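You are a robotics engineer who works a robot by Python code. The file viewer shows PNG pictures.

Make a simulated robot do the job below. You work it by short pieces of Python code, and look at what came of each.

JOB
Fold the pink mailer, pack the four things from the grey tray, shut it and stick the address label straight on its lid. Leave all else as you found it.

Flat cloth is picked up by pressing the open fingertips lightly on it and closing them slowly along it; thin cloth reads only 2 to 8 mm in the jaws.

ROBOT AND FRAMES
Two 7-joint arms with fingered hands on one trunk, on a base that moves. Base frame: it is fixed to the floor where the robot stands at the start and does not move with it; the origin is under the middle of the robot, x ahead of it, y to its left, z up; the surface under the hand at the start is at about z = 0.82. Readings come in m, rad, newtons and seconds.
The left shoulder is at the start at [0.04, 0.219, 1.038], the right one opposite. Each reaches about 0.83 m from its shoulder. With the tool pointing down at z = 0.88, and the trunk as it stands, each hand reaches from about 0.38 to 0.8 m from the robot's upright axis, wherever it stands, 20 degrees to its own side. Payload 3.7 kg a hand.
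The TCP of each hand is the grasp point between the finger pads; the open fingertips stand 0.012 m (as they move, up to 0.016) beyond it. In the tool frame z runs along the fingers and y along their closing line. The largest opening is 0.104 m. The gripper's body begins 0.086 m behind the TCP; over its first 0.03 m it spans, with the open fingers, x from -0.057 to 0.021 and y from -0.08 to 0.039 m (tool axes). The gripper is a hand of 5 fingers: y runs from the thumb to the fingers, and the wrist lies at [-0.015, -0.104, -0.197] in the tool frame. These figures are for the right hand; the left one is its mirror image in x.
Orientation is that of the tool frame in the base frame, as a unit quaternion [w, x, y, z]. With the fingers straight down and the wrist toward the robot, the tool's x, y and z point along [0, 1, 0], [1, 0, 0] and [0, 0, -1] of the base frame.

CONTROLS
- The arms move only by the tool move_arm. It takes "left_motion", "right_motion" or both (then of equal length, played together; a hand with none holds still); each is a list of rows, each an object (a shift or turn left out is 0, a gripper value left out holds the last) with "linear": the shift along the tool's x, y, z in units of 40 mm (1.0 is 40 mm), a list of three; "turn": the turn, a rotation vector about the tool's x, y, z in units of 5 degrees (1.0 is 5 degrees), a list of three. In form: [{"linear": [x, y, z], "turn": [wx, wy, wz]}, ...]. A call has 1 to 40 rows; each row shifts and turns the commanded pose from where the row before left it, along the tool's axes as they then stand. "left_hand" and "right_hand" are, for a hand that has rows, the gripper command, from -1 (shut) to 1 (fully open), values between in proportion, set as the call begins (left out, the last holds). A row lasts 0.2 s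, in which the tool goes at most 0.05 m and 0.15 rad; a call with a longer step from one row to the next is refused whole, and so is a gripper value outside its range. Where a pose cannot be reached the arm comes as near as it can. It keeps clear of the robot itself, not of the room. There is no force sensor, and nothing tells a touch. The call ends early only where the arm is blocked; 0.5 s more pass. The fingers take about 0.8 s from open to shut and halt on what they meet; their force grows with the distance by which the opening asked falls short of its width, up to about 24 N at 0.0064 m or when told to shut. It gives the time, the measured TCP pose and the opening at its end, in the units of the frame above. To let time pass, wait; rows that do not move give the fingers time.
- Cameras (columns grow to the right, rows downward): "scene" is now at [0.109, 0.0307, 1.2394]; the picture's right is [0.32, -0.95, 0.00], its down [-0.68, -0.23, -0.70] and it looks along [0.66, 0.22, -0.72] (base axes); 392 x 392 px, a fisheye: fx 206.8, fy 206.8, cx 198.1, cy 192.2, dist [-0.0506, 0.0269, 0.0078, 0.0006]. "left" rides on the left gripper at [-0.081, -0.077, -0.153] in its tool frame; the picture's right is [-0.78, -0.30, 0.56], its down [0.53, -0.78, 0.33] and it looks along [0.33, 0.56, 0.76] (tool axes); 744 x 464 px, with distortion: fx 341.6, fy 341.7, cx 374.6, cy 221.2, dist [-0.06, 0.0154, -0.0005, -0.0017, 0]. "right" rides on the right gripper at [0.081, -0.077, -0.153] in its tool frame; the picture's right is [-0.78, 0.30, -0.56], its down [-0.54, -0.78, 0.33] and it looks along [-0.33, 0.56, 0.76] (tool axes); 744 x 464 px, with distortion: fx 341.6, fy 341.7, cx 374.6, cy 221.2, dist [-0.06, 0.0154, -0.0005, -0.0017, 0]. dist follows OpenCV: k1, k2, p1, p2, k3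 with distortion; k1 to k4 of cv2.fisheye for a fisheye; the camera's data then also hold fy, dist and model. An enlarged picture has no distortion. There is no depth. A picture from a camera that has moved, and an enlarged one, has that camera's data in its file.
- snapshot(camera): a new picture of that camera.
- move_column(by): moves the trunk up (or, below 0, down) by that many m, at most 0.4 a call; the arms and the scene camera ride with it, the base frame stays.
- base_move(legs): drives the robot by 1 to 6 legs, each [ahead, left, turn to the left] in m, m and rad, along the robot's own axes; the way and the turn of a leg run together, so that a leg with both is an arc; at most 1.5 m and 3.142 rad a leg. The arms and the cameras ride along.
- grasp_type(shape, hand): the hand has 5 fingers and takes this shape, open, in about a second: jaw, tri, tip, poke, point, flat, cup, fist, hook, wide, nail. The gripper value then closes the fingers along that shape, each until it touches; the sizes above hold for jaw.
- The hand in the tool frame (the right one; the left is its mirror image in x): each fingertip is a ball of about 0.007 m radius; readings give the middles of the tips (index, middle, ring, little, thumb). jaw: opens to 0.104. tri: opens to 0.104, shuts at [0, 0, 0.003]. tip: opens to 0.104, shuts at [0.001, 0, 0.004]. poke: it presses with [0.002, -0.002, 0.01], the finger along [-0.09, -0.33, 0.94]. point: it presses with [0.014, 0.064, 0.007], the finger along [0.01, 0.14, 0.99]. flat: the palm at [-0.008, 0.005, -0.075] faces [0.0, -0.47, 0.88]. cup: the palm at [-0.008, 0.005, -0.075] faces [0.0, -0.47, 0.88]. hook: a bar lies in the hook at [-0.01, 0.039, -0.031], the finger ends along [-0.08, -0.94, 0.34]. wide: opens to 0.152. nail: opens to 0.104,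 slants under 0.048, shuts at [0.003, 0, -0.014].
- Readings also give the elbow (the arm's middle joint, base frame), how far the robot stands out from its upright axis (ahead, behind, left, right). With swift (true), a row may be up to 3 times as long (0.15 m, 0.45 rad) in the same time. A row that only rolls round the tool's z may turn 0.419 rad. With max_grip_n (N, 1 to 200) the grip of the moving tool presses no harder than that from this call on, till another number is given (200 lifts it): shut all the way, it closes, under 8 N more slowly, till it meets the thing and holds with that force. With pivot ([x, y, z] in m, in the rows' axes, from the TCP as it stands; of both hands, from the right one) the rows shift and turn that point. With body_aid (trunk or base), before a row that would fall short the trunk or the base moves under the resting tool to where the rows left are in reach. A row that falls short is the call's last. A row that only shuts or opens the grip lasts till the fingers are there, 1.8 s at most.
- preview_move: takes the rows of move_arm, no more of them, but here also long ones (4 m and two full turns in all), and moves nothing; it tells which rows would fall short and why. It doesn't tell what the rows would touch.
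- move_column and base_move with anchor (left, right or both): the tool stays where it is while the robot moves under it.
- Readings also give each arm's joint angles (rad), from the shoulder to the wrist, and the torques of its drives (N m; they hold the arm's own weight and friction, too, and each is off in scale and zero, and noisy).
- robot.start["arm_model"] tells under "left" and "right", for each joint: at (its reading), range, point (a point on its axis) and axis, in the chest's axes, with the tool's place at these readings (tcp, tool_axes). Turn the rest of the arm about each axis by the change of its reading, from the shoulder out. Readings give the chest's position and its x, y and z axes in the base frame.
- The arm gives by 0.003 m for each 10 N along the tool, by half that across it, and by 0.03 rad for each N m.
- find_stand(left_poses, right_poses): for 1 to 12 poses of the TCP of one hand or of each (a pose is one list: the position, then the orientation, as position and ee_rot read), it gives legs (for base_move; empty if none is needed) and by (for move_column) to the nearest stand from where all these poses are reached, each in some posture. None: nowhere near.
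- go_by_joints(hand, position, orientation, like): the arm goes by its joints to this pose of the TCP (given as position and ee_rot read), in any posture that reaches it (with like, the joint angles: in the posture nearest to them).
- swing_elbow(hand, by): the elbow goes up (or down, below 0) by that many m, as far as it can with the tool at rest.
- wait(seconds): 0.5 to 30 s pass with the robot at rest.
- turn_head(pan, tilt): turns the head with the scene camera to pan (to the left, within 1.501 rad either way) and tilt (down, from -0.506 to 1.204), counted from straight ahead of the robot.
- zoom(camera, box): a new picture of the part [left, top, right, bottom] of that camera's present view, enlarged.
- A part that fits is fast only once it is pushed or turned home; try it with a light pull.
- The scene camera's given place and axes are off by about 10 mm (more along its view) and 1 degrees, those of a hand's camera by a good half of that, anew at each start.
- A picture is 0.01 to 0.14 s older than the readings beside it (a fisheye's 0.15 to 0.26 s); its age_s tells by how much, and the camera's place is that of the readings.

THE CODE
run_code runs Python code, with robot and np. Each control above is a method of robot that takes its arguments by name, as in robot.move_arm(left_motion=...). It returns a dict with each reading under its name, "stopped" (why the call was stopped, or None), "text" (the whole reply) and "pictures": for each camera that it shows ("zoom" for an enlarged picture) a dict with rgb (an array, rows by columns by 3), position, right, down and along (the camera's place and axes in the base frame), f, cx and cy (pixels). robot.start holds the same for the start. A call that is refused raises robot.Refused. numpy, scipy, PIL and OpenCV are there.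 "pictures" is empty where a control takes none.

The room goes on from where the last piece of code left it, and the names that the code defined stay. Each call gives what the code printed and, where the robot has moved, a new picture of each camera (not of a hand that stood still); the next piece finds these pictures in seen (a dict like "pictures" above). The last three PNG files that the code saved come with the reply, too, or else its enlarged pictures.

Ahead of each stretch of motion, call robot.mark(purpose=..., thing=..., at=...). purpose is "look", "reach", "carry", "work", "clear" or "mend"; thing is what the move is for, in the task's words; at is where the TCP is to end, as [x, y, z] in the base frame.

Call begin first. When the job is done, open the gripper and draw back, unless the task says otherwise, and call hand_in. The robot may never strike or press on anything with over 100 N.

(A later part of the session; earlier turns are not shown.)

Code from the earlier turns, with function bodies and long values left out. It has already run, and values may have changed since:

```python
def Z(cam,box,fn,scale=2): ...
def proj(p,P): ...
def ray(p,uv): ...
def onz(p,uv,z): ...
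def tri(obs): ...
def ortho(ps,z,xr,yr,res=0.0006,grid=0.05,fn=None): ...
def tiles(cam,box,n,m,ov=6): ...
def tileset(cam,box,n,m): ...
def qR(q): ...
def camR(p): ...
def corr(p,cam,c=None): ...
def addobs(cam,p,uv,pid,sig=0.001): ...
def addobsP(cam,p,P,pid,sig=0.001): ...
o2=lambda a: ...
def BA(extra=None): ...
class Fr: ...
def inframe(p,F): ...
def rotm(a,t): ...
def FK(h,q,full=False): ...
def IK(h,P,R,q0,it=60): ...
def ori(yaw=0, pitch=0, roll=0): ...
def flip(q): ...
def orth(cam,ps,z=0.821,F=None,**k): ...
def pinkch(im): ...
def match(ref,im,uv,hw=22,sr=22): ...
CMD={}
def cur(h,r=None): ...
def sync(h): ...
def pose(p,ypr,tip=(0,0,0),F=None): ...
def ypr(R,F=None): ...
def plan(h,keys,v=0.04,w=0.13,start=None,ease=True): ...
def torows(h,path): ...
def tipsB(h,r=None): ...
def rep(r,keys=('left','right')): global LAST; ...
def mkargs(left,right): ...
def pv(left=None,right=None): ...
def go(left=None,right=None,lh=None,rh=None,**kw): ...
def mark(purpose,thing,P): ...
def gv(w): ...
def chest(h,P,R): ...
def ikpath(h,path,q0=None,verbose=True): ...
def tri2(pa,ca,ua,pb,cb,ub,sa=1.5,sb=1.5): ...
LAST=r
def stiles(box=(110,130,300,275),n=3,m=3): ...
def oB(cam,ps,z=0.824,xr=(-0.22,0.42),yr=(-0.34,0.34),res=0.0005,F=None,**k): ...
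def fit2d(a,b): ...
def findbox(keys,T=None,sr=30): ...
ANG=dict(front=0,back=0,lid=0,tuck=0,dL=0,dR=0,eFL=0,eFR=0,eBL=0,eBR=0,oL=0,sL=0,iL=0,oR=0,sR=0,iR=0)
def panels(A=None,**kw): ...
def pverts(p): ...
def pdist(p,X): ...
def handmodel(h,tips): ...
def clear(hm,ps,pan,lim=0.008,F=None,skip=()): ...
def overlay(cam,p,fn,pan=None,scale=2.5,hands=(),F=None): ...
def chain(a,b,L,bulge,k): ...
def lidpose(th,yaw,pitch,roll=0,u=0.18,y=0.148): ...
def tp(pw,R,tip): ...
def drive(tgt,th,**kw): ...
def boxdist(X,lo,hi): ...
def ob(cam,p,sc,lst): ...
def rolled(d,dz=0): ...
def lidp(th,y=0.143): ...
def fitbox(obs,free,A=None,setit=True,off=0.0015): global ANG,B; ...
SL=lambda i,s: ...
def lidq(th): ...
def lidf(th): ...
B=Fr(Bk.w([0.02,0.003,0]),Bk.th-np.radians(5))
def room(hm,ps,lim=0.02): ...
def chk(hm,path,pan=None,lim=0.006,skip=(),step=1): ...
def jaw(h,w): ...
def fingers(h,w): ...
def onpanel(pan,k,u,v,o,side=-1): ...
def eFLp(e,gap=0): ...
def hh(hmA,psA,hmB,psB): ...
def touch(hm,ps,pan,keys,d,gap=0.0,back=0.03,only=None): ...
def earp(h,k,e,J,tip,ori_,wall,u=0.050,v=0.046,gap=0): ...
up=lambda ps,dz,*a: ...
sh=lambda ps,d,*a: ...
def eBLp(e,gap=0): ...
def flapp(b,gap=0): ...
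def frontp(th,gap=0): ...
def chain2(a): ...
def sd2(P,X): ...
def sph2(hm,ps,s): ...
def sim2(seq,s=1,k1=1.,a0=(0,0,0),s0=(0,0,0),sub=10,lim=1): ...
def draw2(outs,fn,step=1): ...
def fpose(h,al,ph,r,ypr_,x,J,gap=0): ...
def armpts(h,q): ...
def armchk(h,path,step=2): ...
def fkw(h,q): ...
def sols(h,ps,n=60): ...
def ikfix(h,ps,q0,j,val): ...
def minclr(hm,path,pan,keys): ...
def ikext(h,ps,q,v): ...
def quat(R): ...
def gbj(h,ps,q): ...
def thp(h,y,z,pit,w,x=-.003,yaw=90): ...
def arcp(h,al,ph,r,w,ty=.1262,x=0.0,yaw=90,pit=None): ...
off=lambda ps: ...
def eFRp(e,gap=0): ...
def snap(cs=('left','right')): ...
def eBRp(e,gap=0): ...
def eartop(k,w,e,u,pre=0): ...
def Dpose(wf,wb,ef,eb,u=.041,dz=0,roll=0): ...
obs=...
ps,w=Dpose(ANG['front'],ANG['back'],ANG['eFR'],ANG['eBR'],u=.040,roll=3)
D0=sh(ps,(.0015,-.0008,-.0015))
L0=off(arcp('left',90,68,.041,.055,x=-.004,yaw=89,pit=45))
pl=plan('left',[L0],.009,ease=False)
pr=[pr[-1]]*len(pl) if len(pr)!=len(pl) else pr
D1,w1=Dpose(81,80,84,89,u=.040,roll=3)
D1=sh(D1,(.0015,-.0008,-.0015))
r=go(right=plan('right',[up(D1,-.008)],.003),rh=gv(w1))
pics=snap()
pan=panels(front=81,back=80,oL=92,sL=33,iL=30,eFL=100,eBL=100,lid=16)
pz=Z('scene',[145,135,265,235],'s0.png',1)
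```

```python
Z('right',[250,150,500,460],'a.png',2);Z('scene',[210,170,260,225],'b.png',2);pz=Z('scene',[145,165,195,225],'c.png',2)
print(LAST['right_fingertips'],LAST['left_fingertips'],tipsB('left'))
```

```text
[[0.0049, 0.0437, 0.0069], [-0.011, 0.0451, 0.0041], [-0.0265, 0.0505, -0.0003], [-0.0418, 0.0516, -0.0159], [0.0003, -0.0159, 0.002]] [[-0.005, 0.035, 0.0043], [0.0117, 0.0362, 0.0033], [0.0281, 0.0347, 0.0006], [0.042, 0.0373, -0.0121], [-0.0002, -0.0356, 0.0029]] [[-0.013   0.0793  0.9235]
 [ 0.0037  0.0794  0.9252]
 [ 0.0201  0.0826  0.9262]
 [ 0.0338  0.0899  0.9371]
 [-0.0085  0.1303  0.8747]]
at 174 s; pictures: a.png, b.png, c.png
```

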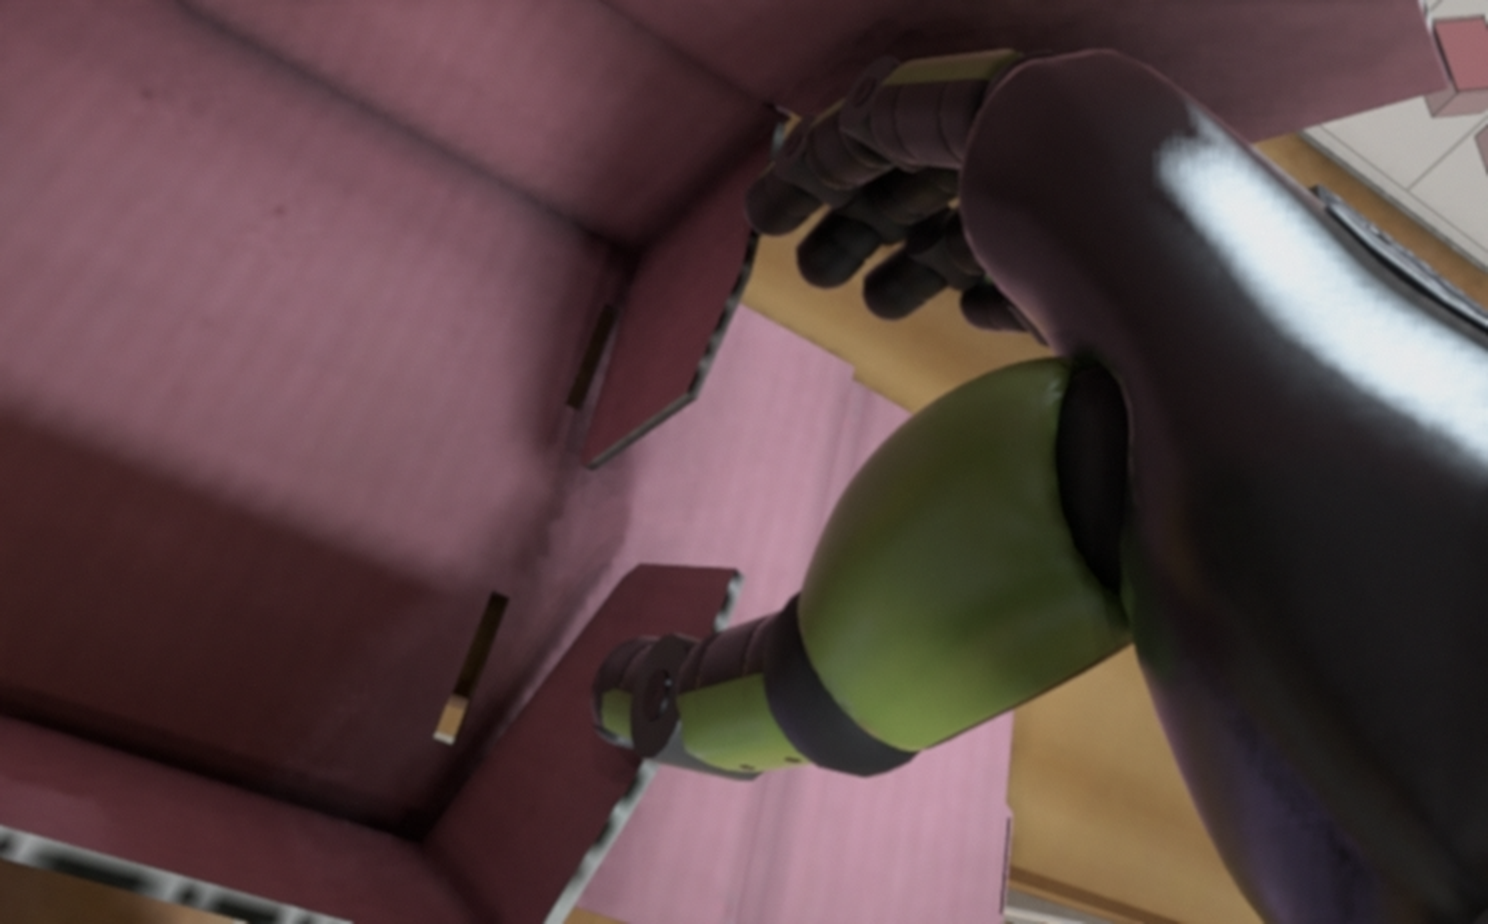

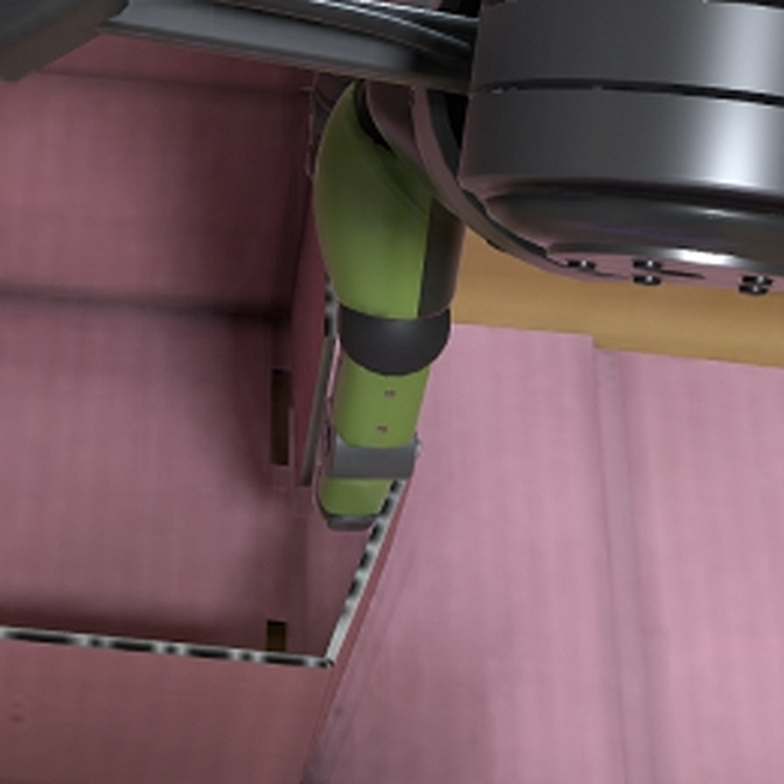

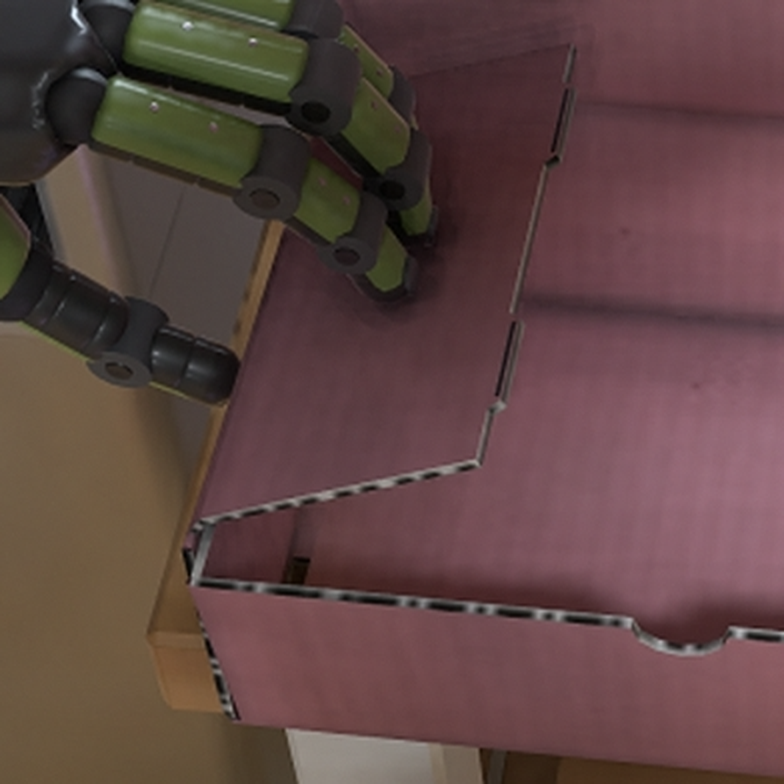

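```python
r=robot.wait(seconds=0.5);rep(r);print(tipsB('right'),tipsB('left'))
pics=snap();pz=Z('scene',[145,135,265,235],'s0.png',1)
ANG.update(front=83,back=80,oL=92,sL=33,iL=30,eFL=95,eBL=95,lid=24,eFR=70)
obs=ob('scene',pz,3,[((105,829),'front',(.072,.113,0)),((826,895),'front',(.072,-.113,0)),((312,738),'iL',(.070,-.068,0)),((379,433),'iL',(.070,.068,0)),((170,192),'lid',(.143,.105,0)),((863,242),'lid',(.143,-.105,0)),((1029,1015),'oR',(.0725,-.075)),((1003,676),'oR',(.0725,.075)),((791,698),'floor',(.054,-.109)),((791,761),'floor',(.024,-.109)),((4,258),'dL',(.063,.115,0))])
obs+=ob('right',pics['right'],1,[((388,187),'eBR',(0,.070,0)),((358,288),'eBR',(.069,.055,0)),((324,306),'eBR',(.069,.006,0)),((373,346),'eFR',(.069,.055,0)),((146,4),'iL',(.070,.068,0))])
obs+=ob('left',pics['left'],2,[((873,335),'iL',(.070,-.068,0)),((1153,727),'oL',(0,-.075,0)),((694,915),'oL',(0,.075,0)),((975,490),'oL',(.0725,-.075,0)),((1000,482),'front',(.072,.113,0)),((286,317),'lid',(.143,.105,0))])
fitbox(obs,['x','y','th','front','back','lid','eFR','eBR','iL','oL','dL'])
pan=panels();overlay('right',pics['right'],'r.png',pan,2,hands=('right',));overlay('left',pics['left'],'l.png',pan,2)
```

```text
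t 174.3 stopped None
  left [-0.0068  0.1069  0.9012] [-89.7  45.    0.8] w 0.0553 jaw err mm [-0.8  1.9  0.4] rot [ 0.  -0.5 -0.2] 
    q [0.979, 0.513, -1.044, 0.766, -0.62, 1.459, 1.347] tq [14.32, 3.09, 4.16, 2.37, 0.78, 0.23, -0.17]
  right [ 0.0029 -0.1192  0.9022] [-1.7  1.9  3.4] w 0.0792 jaw err mm [0.4 0.3 6. ] rot [ 0.4 -1.1 -0.2] 
    q [1.372, 0.634, -1.656, 1.895, 0.665, -1.319, 1.576] tq [10.15, 1.28, 3.94, 0.9, 0.41, 0.09, 0.07]
[[ 0.051  -0.114   0.9004]
 [ 0.0492 -0.1317  0.899 ]
 [ 0.0496 -0.1481  0.9028]
 [ 0.0488 -0.1634  0.9163]
 [-0.0441 -0.1171  0.8974]] [[-0.0116  0.079   0.9228]
 [ 0.0039  0.08    0.9232]
 [ 0.0214  0.0823  0.9256]
 [ 0.0351  0.0896  0.9365]
 [-0.0071  0.13    0.874 ]]
{'x': 0.0, 'y': -0.4, 'th': -0.2, 'front': 83.2, 'back': 81.7, 'lid': 20.5, 'eFR': 71.8, 'eBR': 89.2, 'iL': 30.4, 'oL': 92.0, 'dL': 4.4} res [1.4 1.1 0.7 1.1 1.2 0.9 1.  0.8 1.1 1.  4.4 4.  1.7 3.6 0.3 1.2 0.3 0.8 1.1 1.9 3.2 6.6]
at 174 s; pictures: scene, s0.png, r.png, l.png
```

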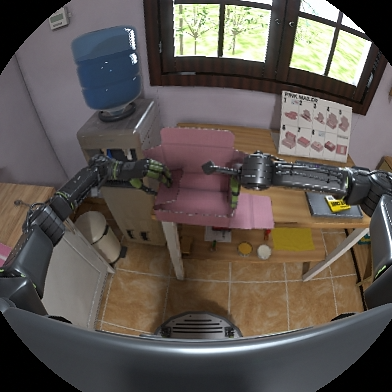

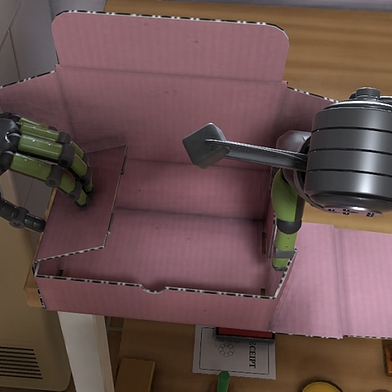

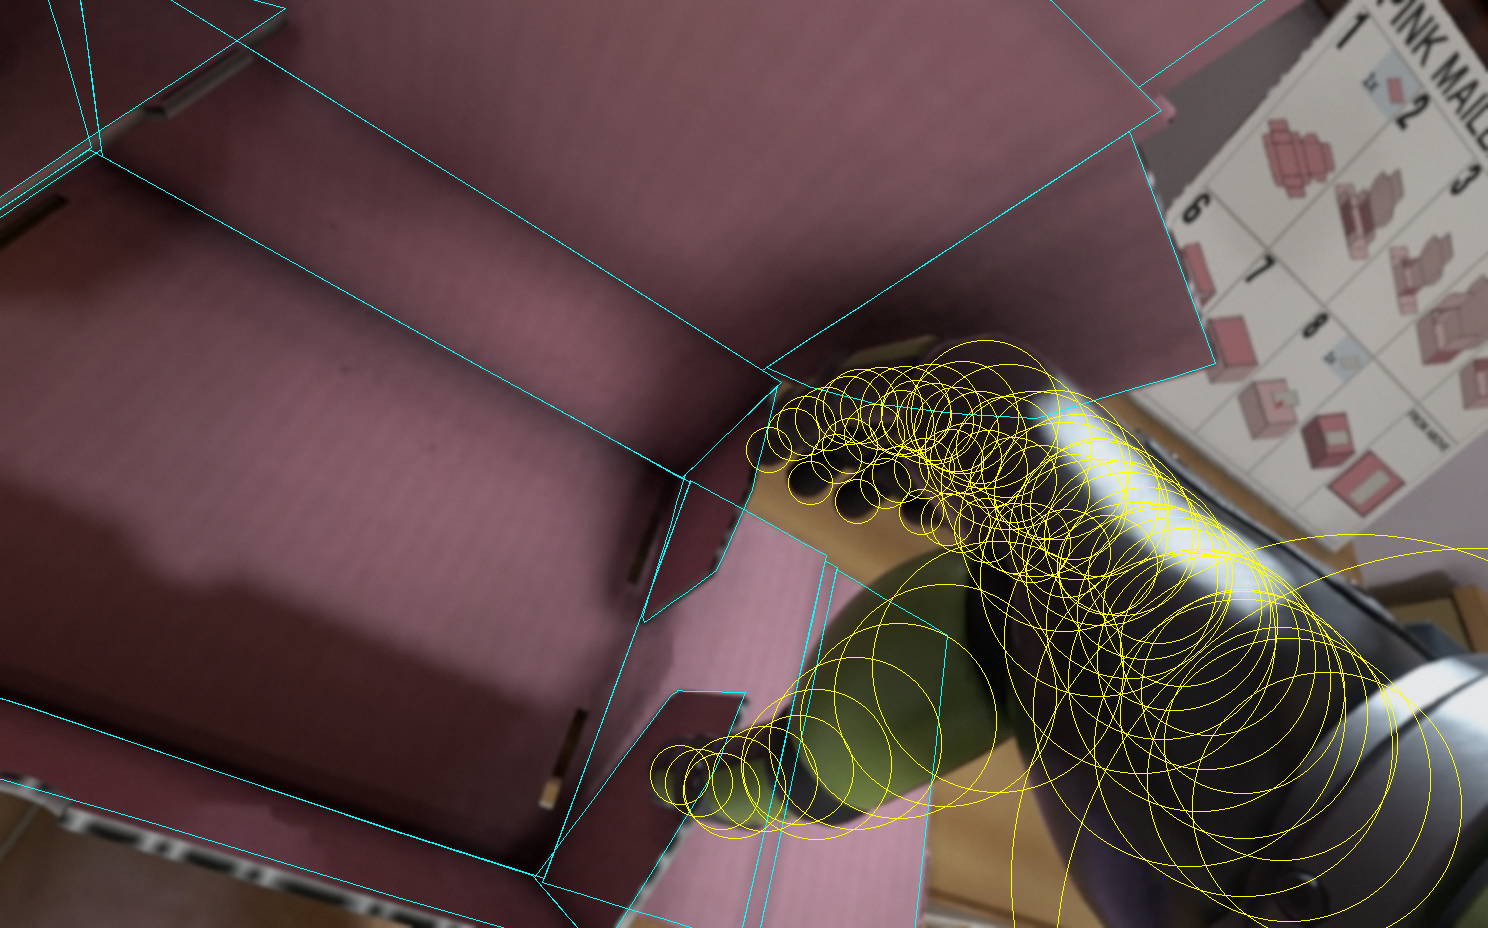

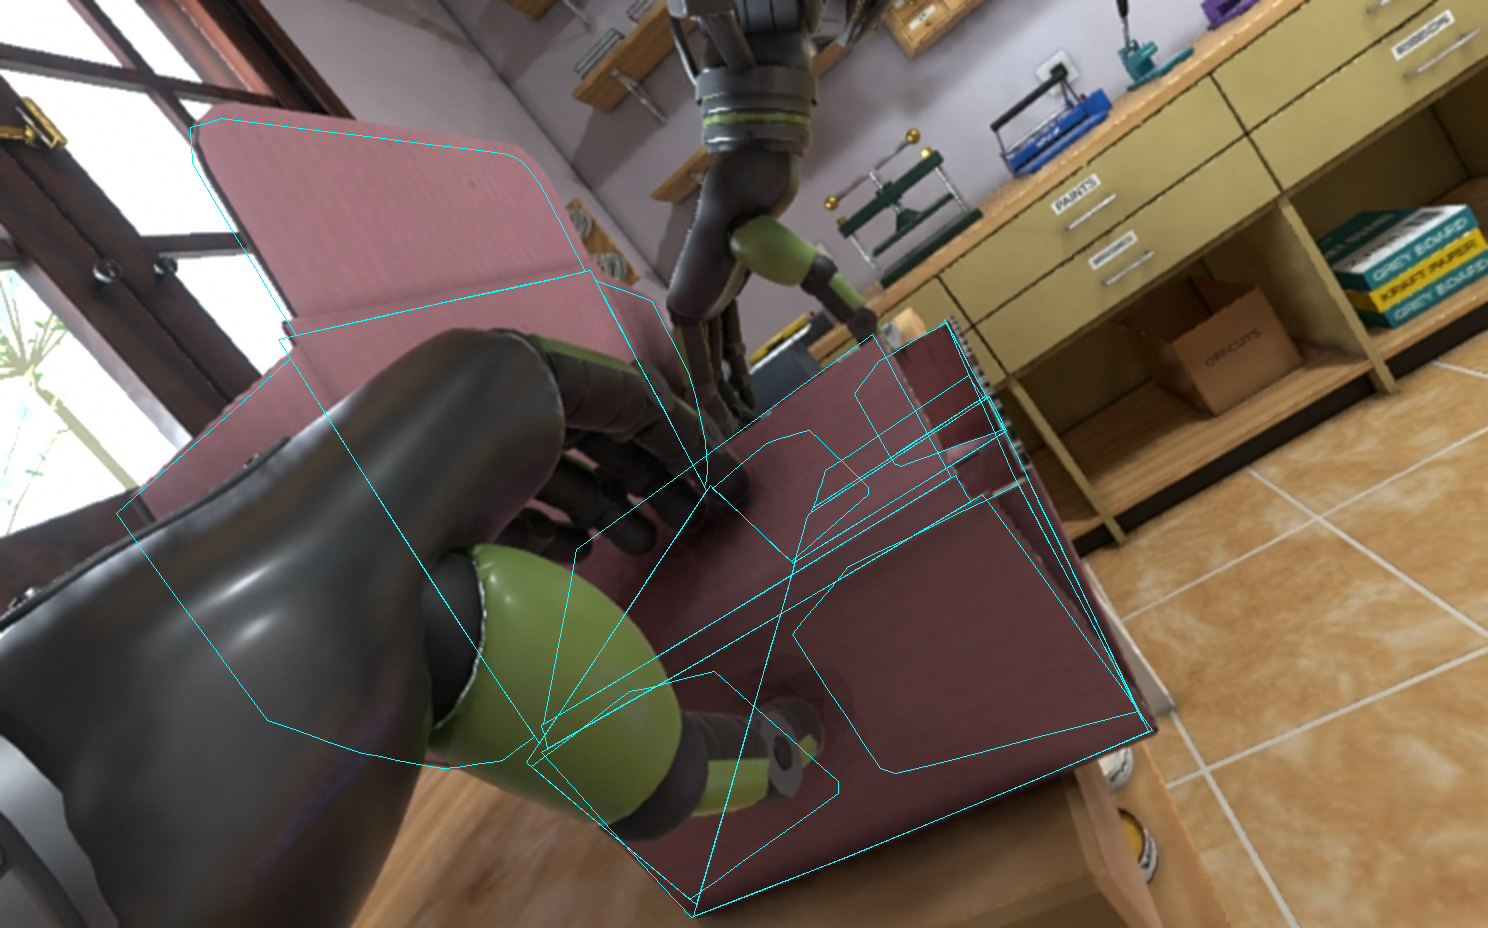

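```python
def about(ps,tip,dypr,d=(0,0,0)):
    c=B.l(ps[0]+ps[1]@tip);return pose(c+np.array(d),np.array(ypr(ps[1]))+dypr,tip)
JD=jaw('right',w1);H1=about(CMD['right'],JD[0],(1,-8,0),(-.004,0,0))
mark('mend','front right ear of the pink mailer',H1[0]);r=go(right=plan('right',[H1],.006,.06));print(tipsB('right'))
pics=snap();pz=Z('scene',[210,170,260,225],'b.png',2);pr=Z('right',[250,150,500,460],'a.png',2);overlay('scene',pz,'b.png',panels(),2);overlay('right',pr,'a.png',panels(),2)
```

```text
t 175.7 stopped None
  right [ 0.0024 -0.1189  0.9079] [-0.7 -5.9  3.1] w 0.0776 jaw err mm [2.6 0.9 5.3] rot [ 0.1 -1.4 -0.4] 
    q [1.426, 0.625, -1.644, 1.822, 0.878, -1.299, 1.461] tq [10.36, 0.6, 4.95, 1.1, 0.77, 0.06, 0.01]
[[ 0.0487 -0.1129  0.9008]
 [ 0.0477 -0.1303  0.8992]
 [ 0.0492 -0.147   0.9023]
 [ 0.0505 -0.1623  0.9158]
 [-0.0449 -0.1176  0.9095]]
at 176 s; pictures: scene, right, b.png, a.png
```

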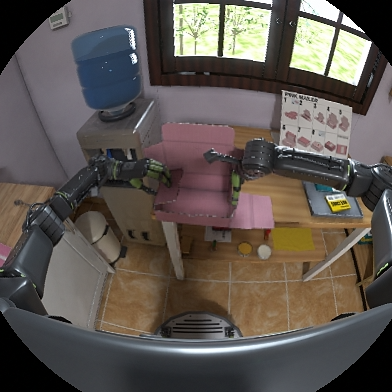

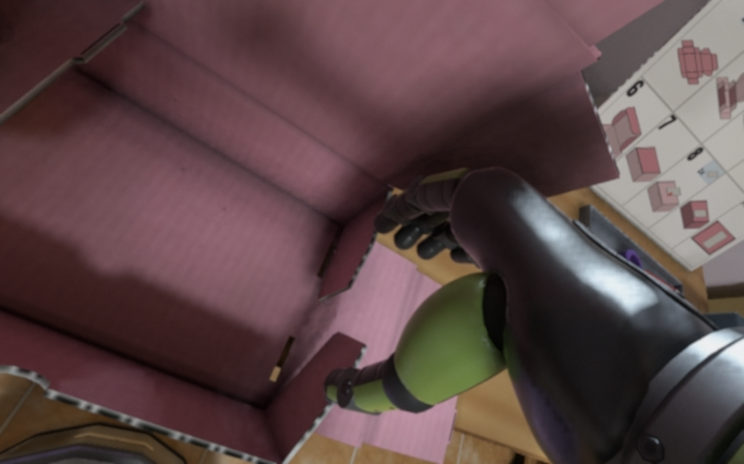

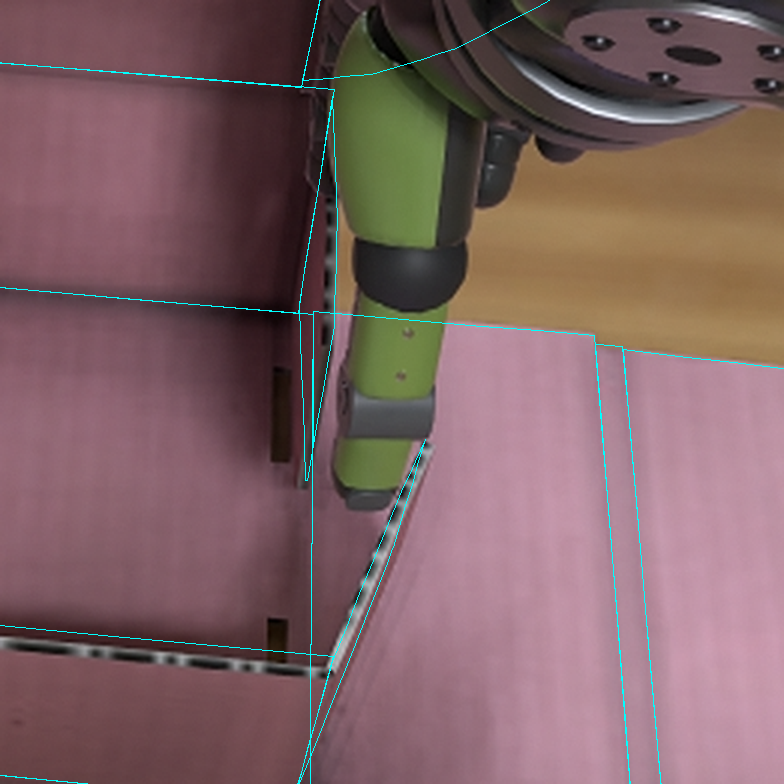

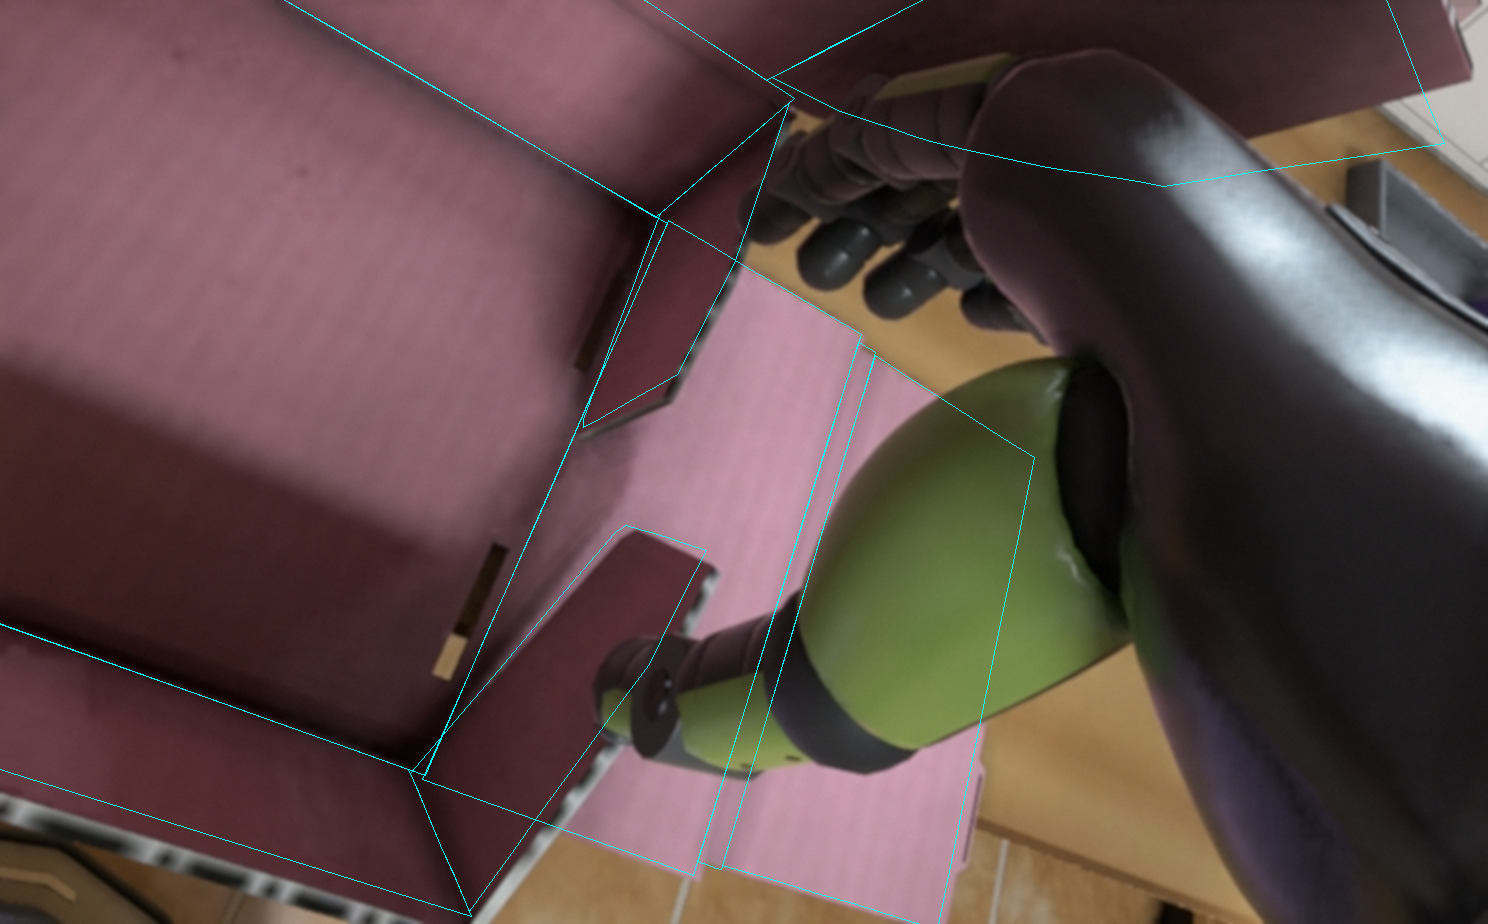

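```python
obs=ob('scene',pz,2,[((330,671),'front',(.072,-.113,0)),((430,446),'eFR',(.069,.055,0)),((281,367),'floor',(.054,-.109)),((281,462),'floor',(.024,-.109)),((277,619),'floor',(-.024,-.109)),((595,335),'oR',(.0725,.075)),((303,487),'eBR',(.069,.006,0))])
obs+=ob('right',pr,2,[((716,570),'eFR',(.069,.055,0)),((630,527),'eFR',(.069,.006,0)),((671,403),'eBR',(.069,.055,0)),((581,437),'eBR',(.069,.006,0)),((501,545),'floor',(-.024,-.109)),((441,678),'floor',(-.054,-.109)),((580,372),'floor',(.024,-.109)),((1472,77),'dR',(.063,.115,0))])
fitbox(obs,['x','y','th','front','back','lid','eFR','eBR'])
T=eartop('eFR',ANG['front'],ANG['eFR'],.039);print(T,tipsB('right'))
H2=about(CMD['right'],JD[0],(4.2,1.5,0),(-.005,0,-.0015));H3=about(H2,JD[0],(0,5.5,0),(0,0,-.001))
for H in (H2,H3): print(B.l(H[0]+H[1]@JD[4]),B.l(H[0]+H[1]@JD[0]))
```

```text
{'x': -0.9, 'y': -0.5, 'th': 0.1, 'front': 80.9, 'back': 84.7, 'lid': 9.4, 'eFR': 71.6, 'eBR': 88.7} res [1.4 0.5 0.9 0.5 0.9 0.7 2.5 1.4 1.1 1.5 0.2 1.3 1.3 1.7 0.7]
[-0.0492 -0.1253  0.9018] [[ 0.0493 -0.1125  0.9008]
 [ 0.0483 -0.1299  0.8992]
 [ 0.0498 -0.1466  0.9023]
 [ 0.051  -0.1619  0.9158]
 [-0.0442 -0.117   0.9095]]
[-0.0516 -0.1256  0.9018] [ 0.041  -0.1135  0.8916]
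[-0.0521 -0.1256  0.8918] [ 0.041  -0.1135  0.8906]
at 176 s; pictures: none, as the robot has not moved
```

```python
H2=about(CMD['right'],JD[0],(4.5,1.2,0),(-.005,0,-.001));H3=about(H2,JD[0],(0,5.5,0),(0,0,-.001))
mark('work','front and back walls of the pink mailer',H3[0]);r=go(right=[H2,H2,H3],max_grip_n=3);print(tipsB('right'))
pz=Z('scene',[210,170,260,225],'b.png',2);pr=Z('right',[250,150,500,460],'a.png',2);overlay('scene',pz,'b.png',panels(),2);overlay('right',pr,'a.png',panels(),2)
```

```text
t 176.8 stopped None
  right [-0.0037 -0.1225  0.9036] [ 4.1 -0.2  2.9] w 0.0785 jaw err mm [1.1 0.5 8.3] rot [-0.1 -0.4  0.1] 
    q [1.396, 0.675, -1.663, 1.911, 0.735, -1.25, 1.463] tq [8.08, -0.49, 2.39, 1.82, 0.81, 0.14, 0.02]
[[ 0.0378 -0.113   0.8987]
 [ 0.0443 -0.1303  0.8985]
 [ 0.0456 -0.1465  0.9027]
 [ 0.0469 -0.1617  0.9164]
 [-0.0515 -0.1271  0.9003]]
at 177 s; pictures: scene, right, b.png, a.png
```

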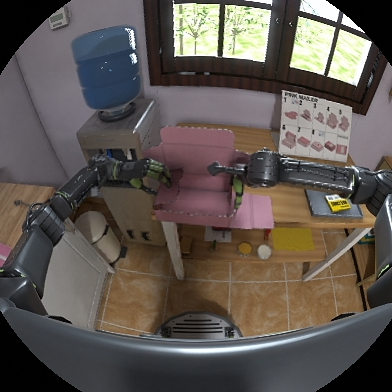

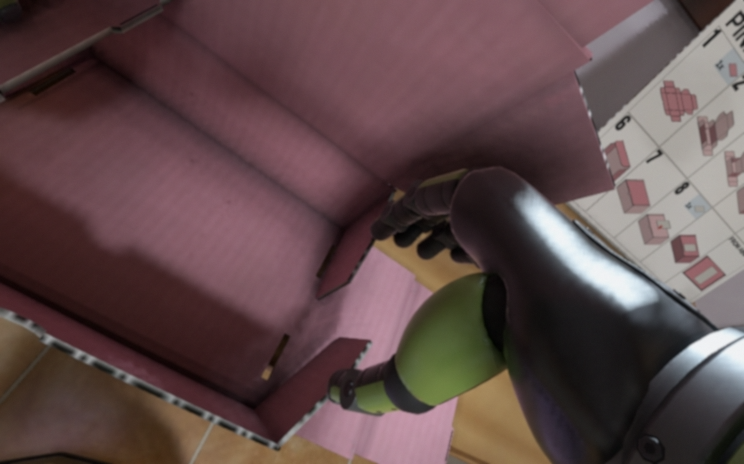

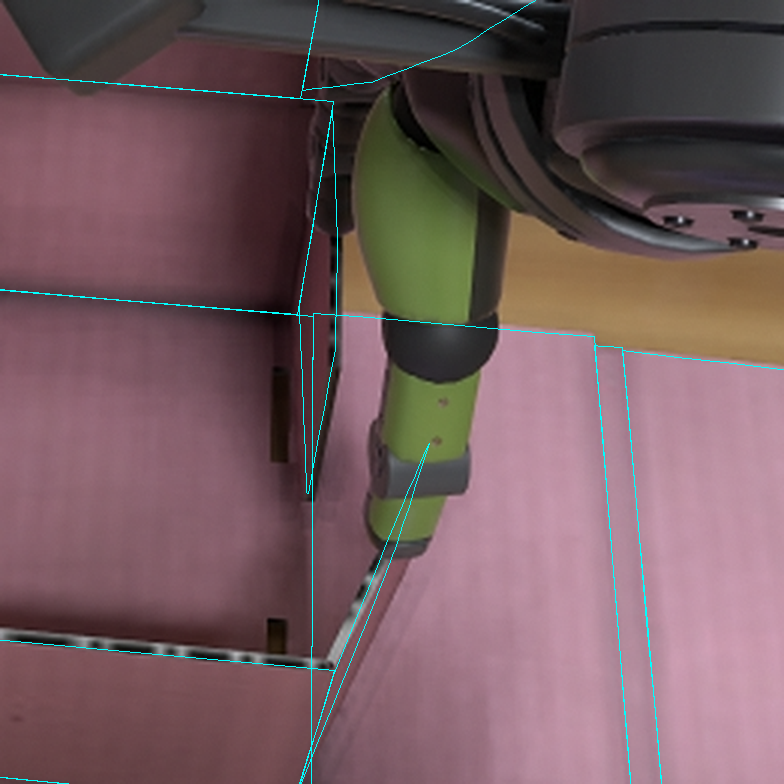

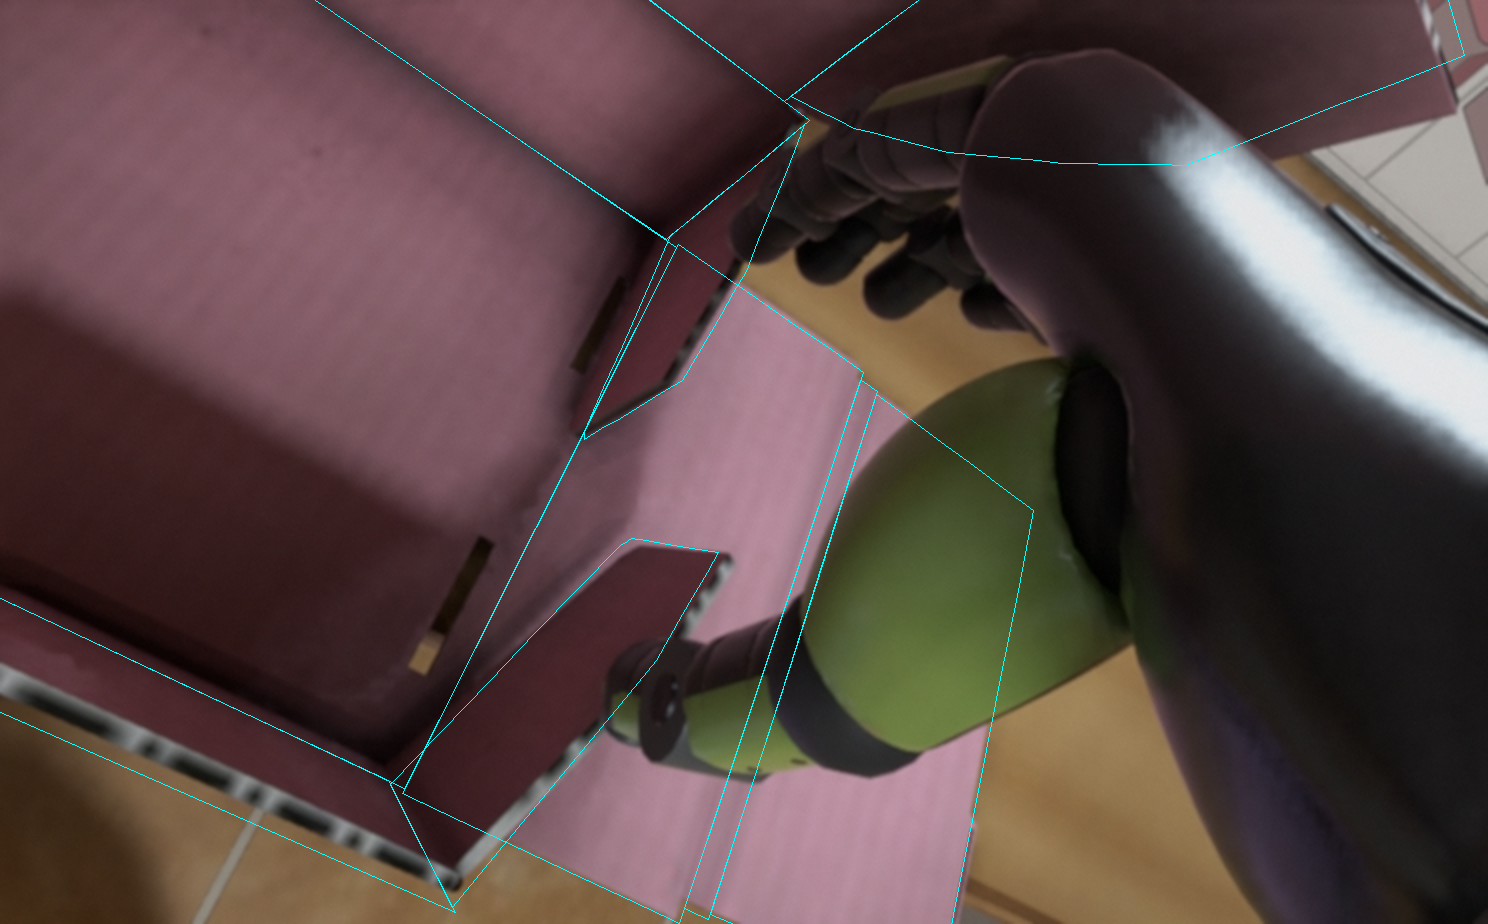

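```python
H4=about(H3,JD[0],(0,1.5,0),(.003,0,-.0005))
r=go(right=[H4,H4],rh=gv(.065),max_grip_n=3);print(tipsB('right'))
pics=snap();pz=Z('scene',[145,135,265,235],'s0.png',1);pan=panels(front=89,back=89,oL=90,eFL=90,eBL=90);overlay('scene',pz,'s.png',pan,3)
pr=Z('right',[250,150,500,460],'a.png',2);overlay('right',pr,'a.png',pan,2);overlay('left',pics['left'],'l.png',pan,2)
```

```text
t 178.8 stopped None
  right [-0.0018 -0.1202  0.9028] [4.1 1.7 3.4] w 0.0639 jaw err mm [0.  2.7 9.2] rot [ 0.4 -0.8  0.1] 
    q [1.384, 0.677, -1.667, 1.922, 0.682, -1.243, 1.491] tq [7.49, -0.01, 2.4, 0.41, 0.79, 0.01, -0.13]
[[ 0.038  -0.1116  0.9002]
 [ 0.0366 -0.1281  0.8994]
 [ 0.0405 -0.1438  0.9023]
 [ 0.042  -0.16    0.9137]
 [-0.0396 -0.1227  0.8984]]
at 179 s; pictures: scene, right, s.png, a.png, l.png
```

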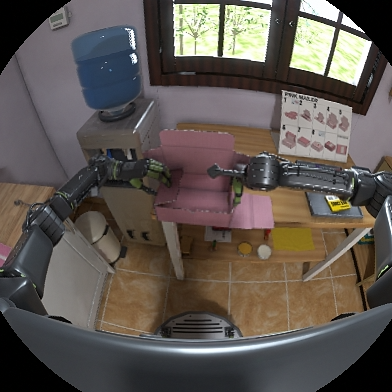

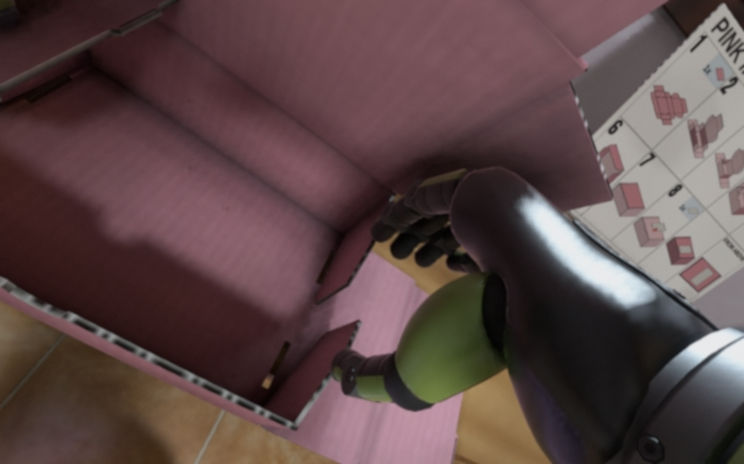

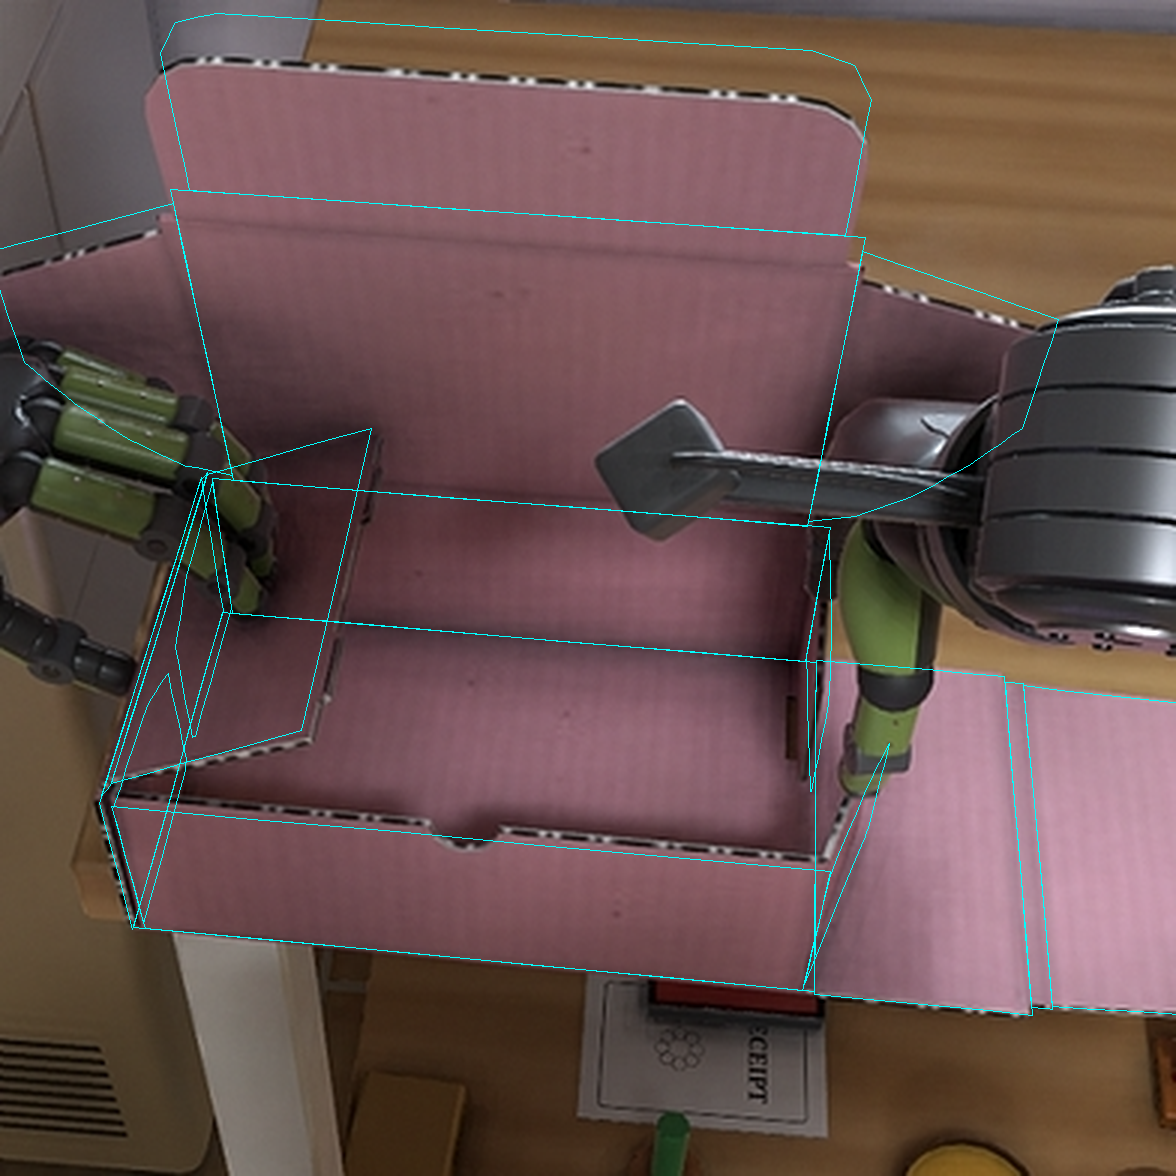

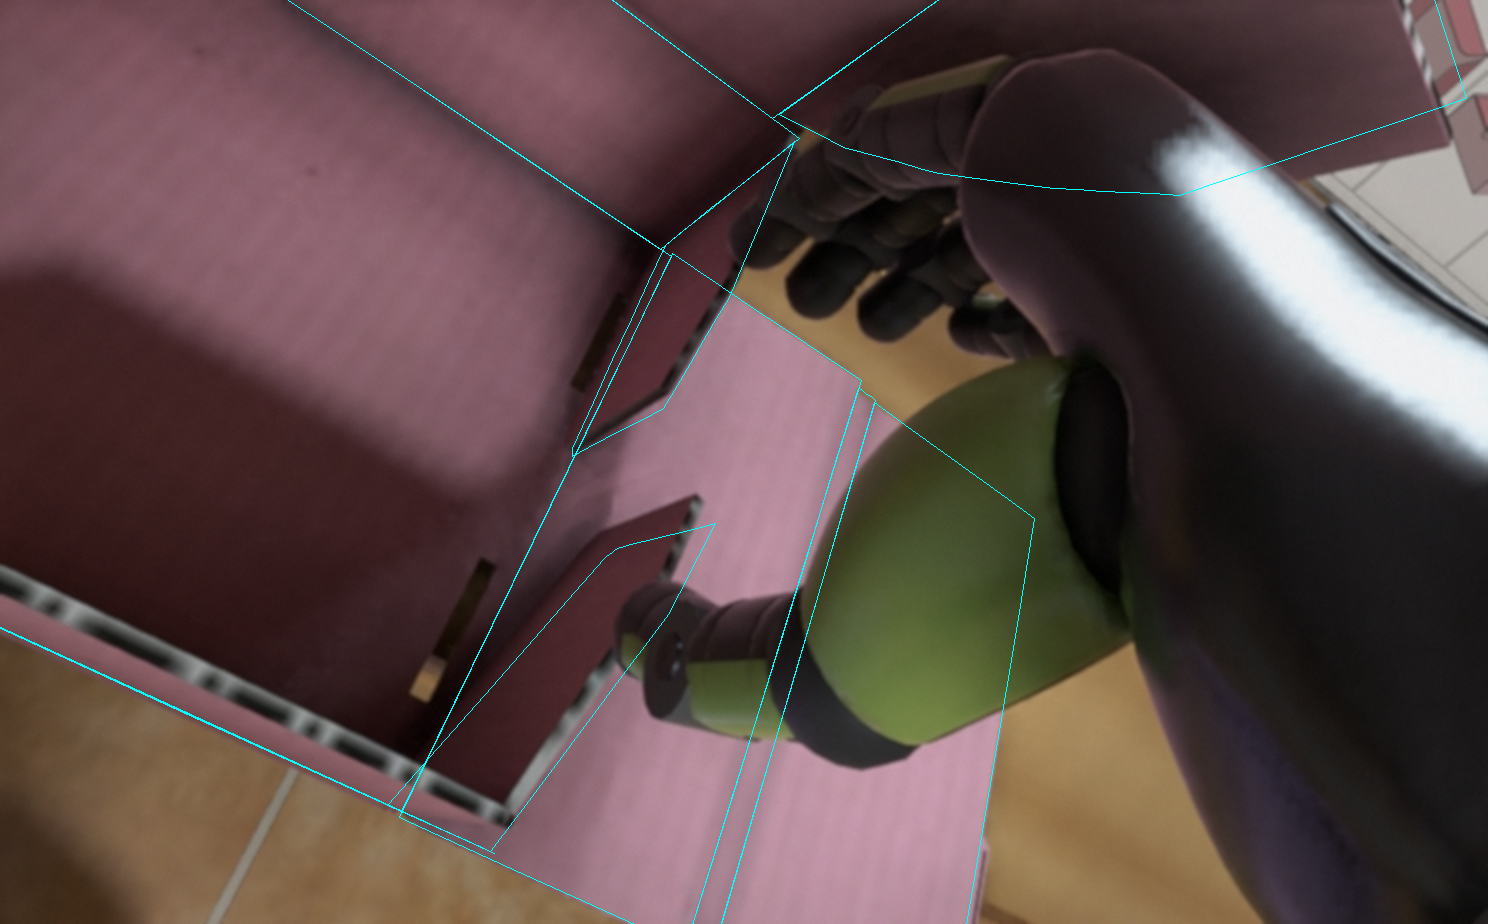

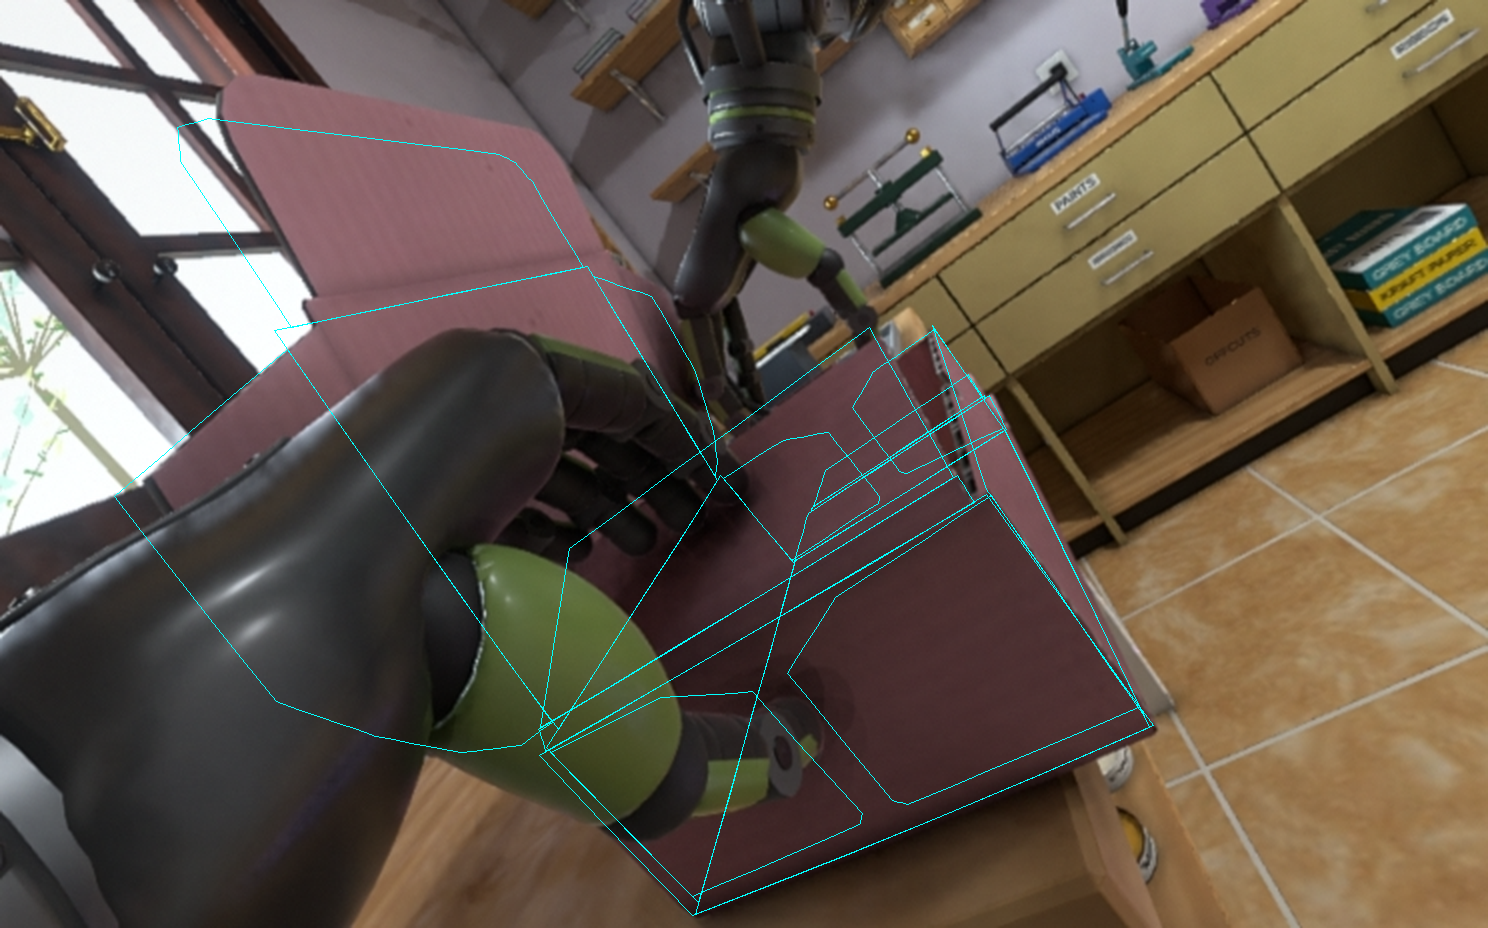

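```python
H5=sh(H4,(-.0028,0,0));r=go(right=[H5])
KB=[off(arcp('left',90,88,.042,.055,x=-.003,yaw=90)),off(arcp('left',90,108,.043,.055,x=-.002))]
mark('work','left inner wall of the pink mailer',KB[-1][0])
r=go(left=plan('left',KB,.008,.07));print(tipsB('left'))
pics=snap();pz=Z('scene',[145,135,265,235],'s0.png',1);pan=panels(front=90,back=90,oL=90,eFL=90,eBL=90,sL=57,iL=51,lid=15);overlay('scene',pz,'s.png',pan,3)
overlay('right',pics['right'],'r.png',pan,2);overlay('left',pics['left'],'l.png',pan,2)
```

```text
t 179.3 stopped None
  right [-0.0021 -0.1209  0.9019] [4.  1.4 3.2] w 0.0626 jaw err mm [2.5 2.1 8.3] rot [ 0.2 -0.5  0. ] 
    q [1.382, 0.681, -1.667, 1.929, 0.684, -1.248, 1.494] tq [7.13, -0.33, 2.56, 2.37, 1.19, 0.0, -0.11]
ph 88 finger [0.0701 0.9092] pitch 37.8 thumb [-0.0055  0.1262  0.8672]
ph 108 finger [0.0677 0.893 ] pitch 34.3 thumb [-0.0045  0.1262  0.8546]
t 180.8 stopped None
  left [-0.0047  0.0983  0.8779] [-90.4  34.6   0.5] w 0.0551 jaw err mm [-1.2 -0.   1.9] rot [-0.2 -0.4 -0.1] 
    q [1.019, 0.517, -1.129, 0.841, -0.742, 1.358, 1.412] tq [13.77, 3.58, 3.68, 2.6, 0.39, -0.2, -0.16]
[[-0.0099  0.067   0.8942]
 [ 0.0059  0.0677  0.8946]
 [ 0.0232  0.0693  0.8973]
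 [ 0.037   0.0743  0.9093]
 [-0.0046  0.126   0.8553]]
at 181 s; pictures: scene, left, s.png, r.png, l.png
```

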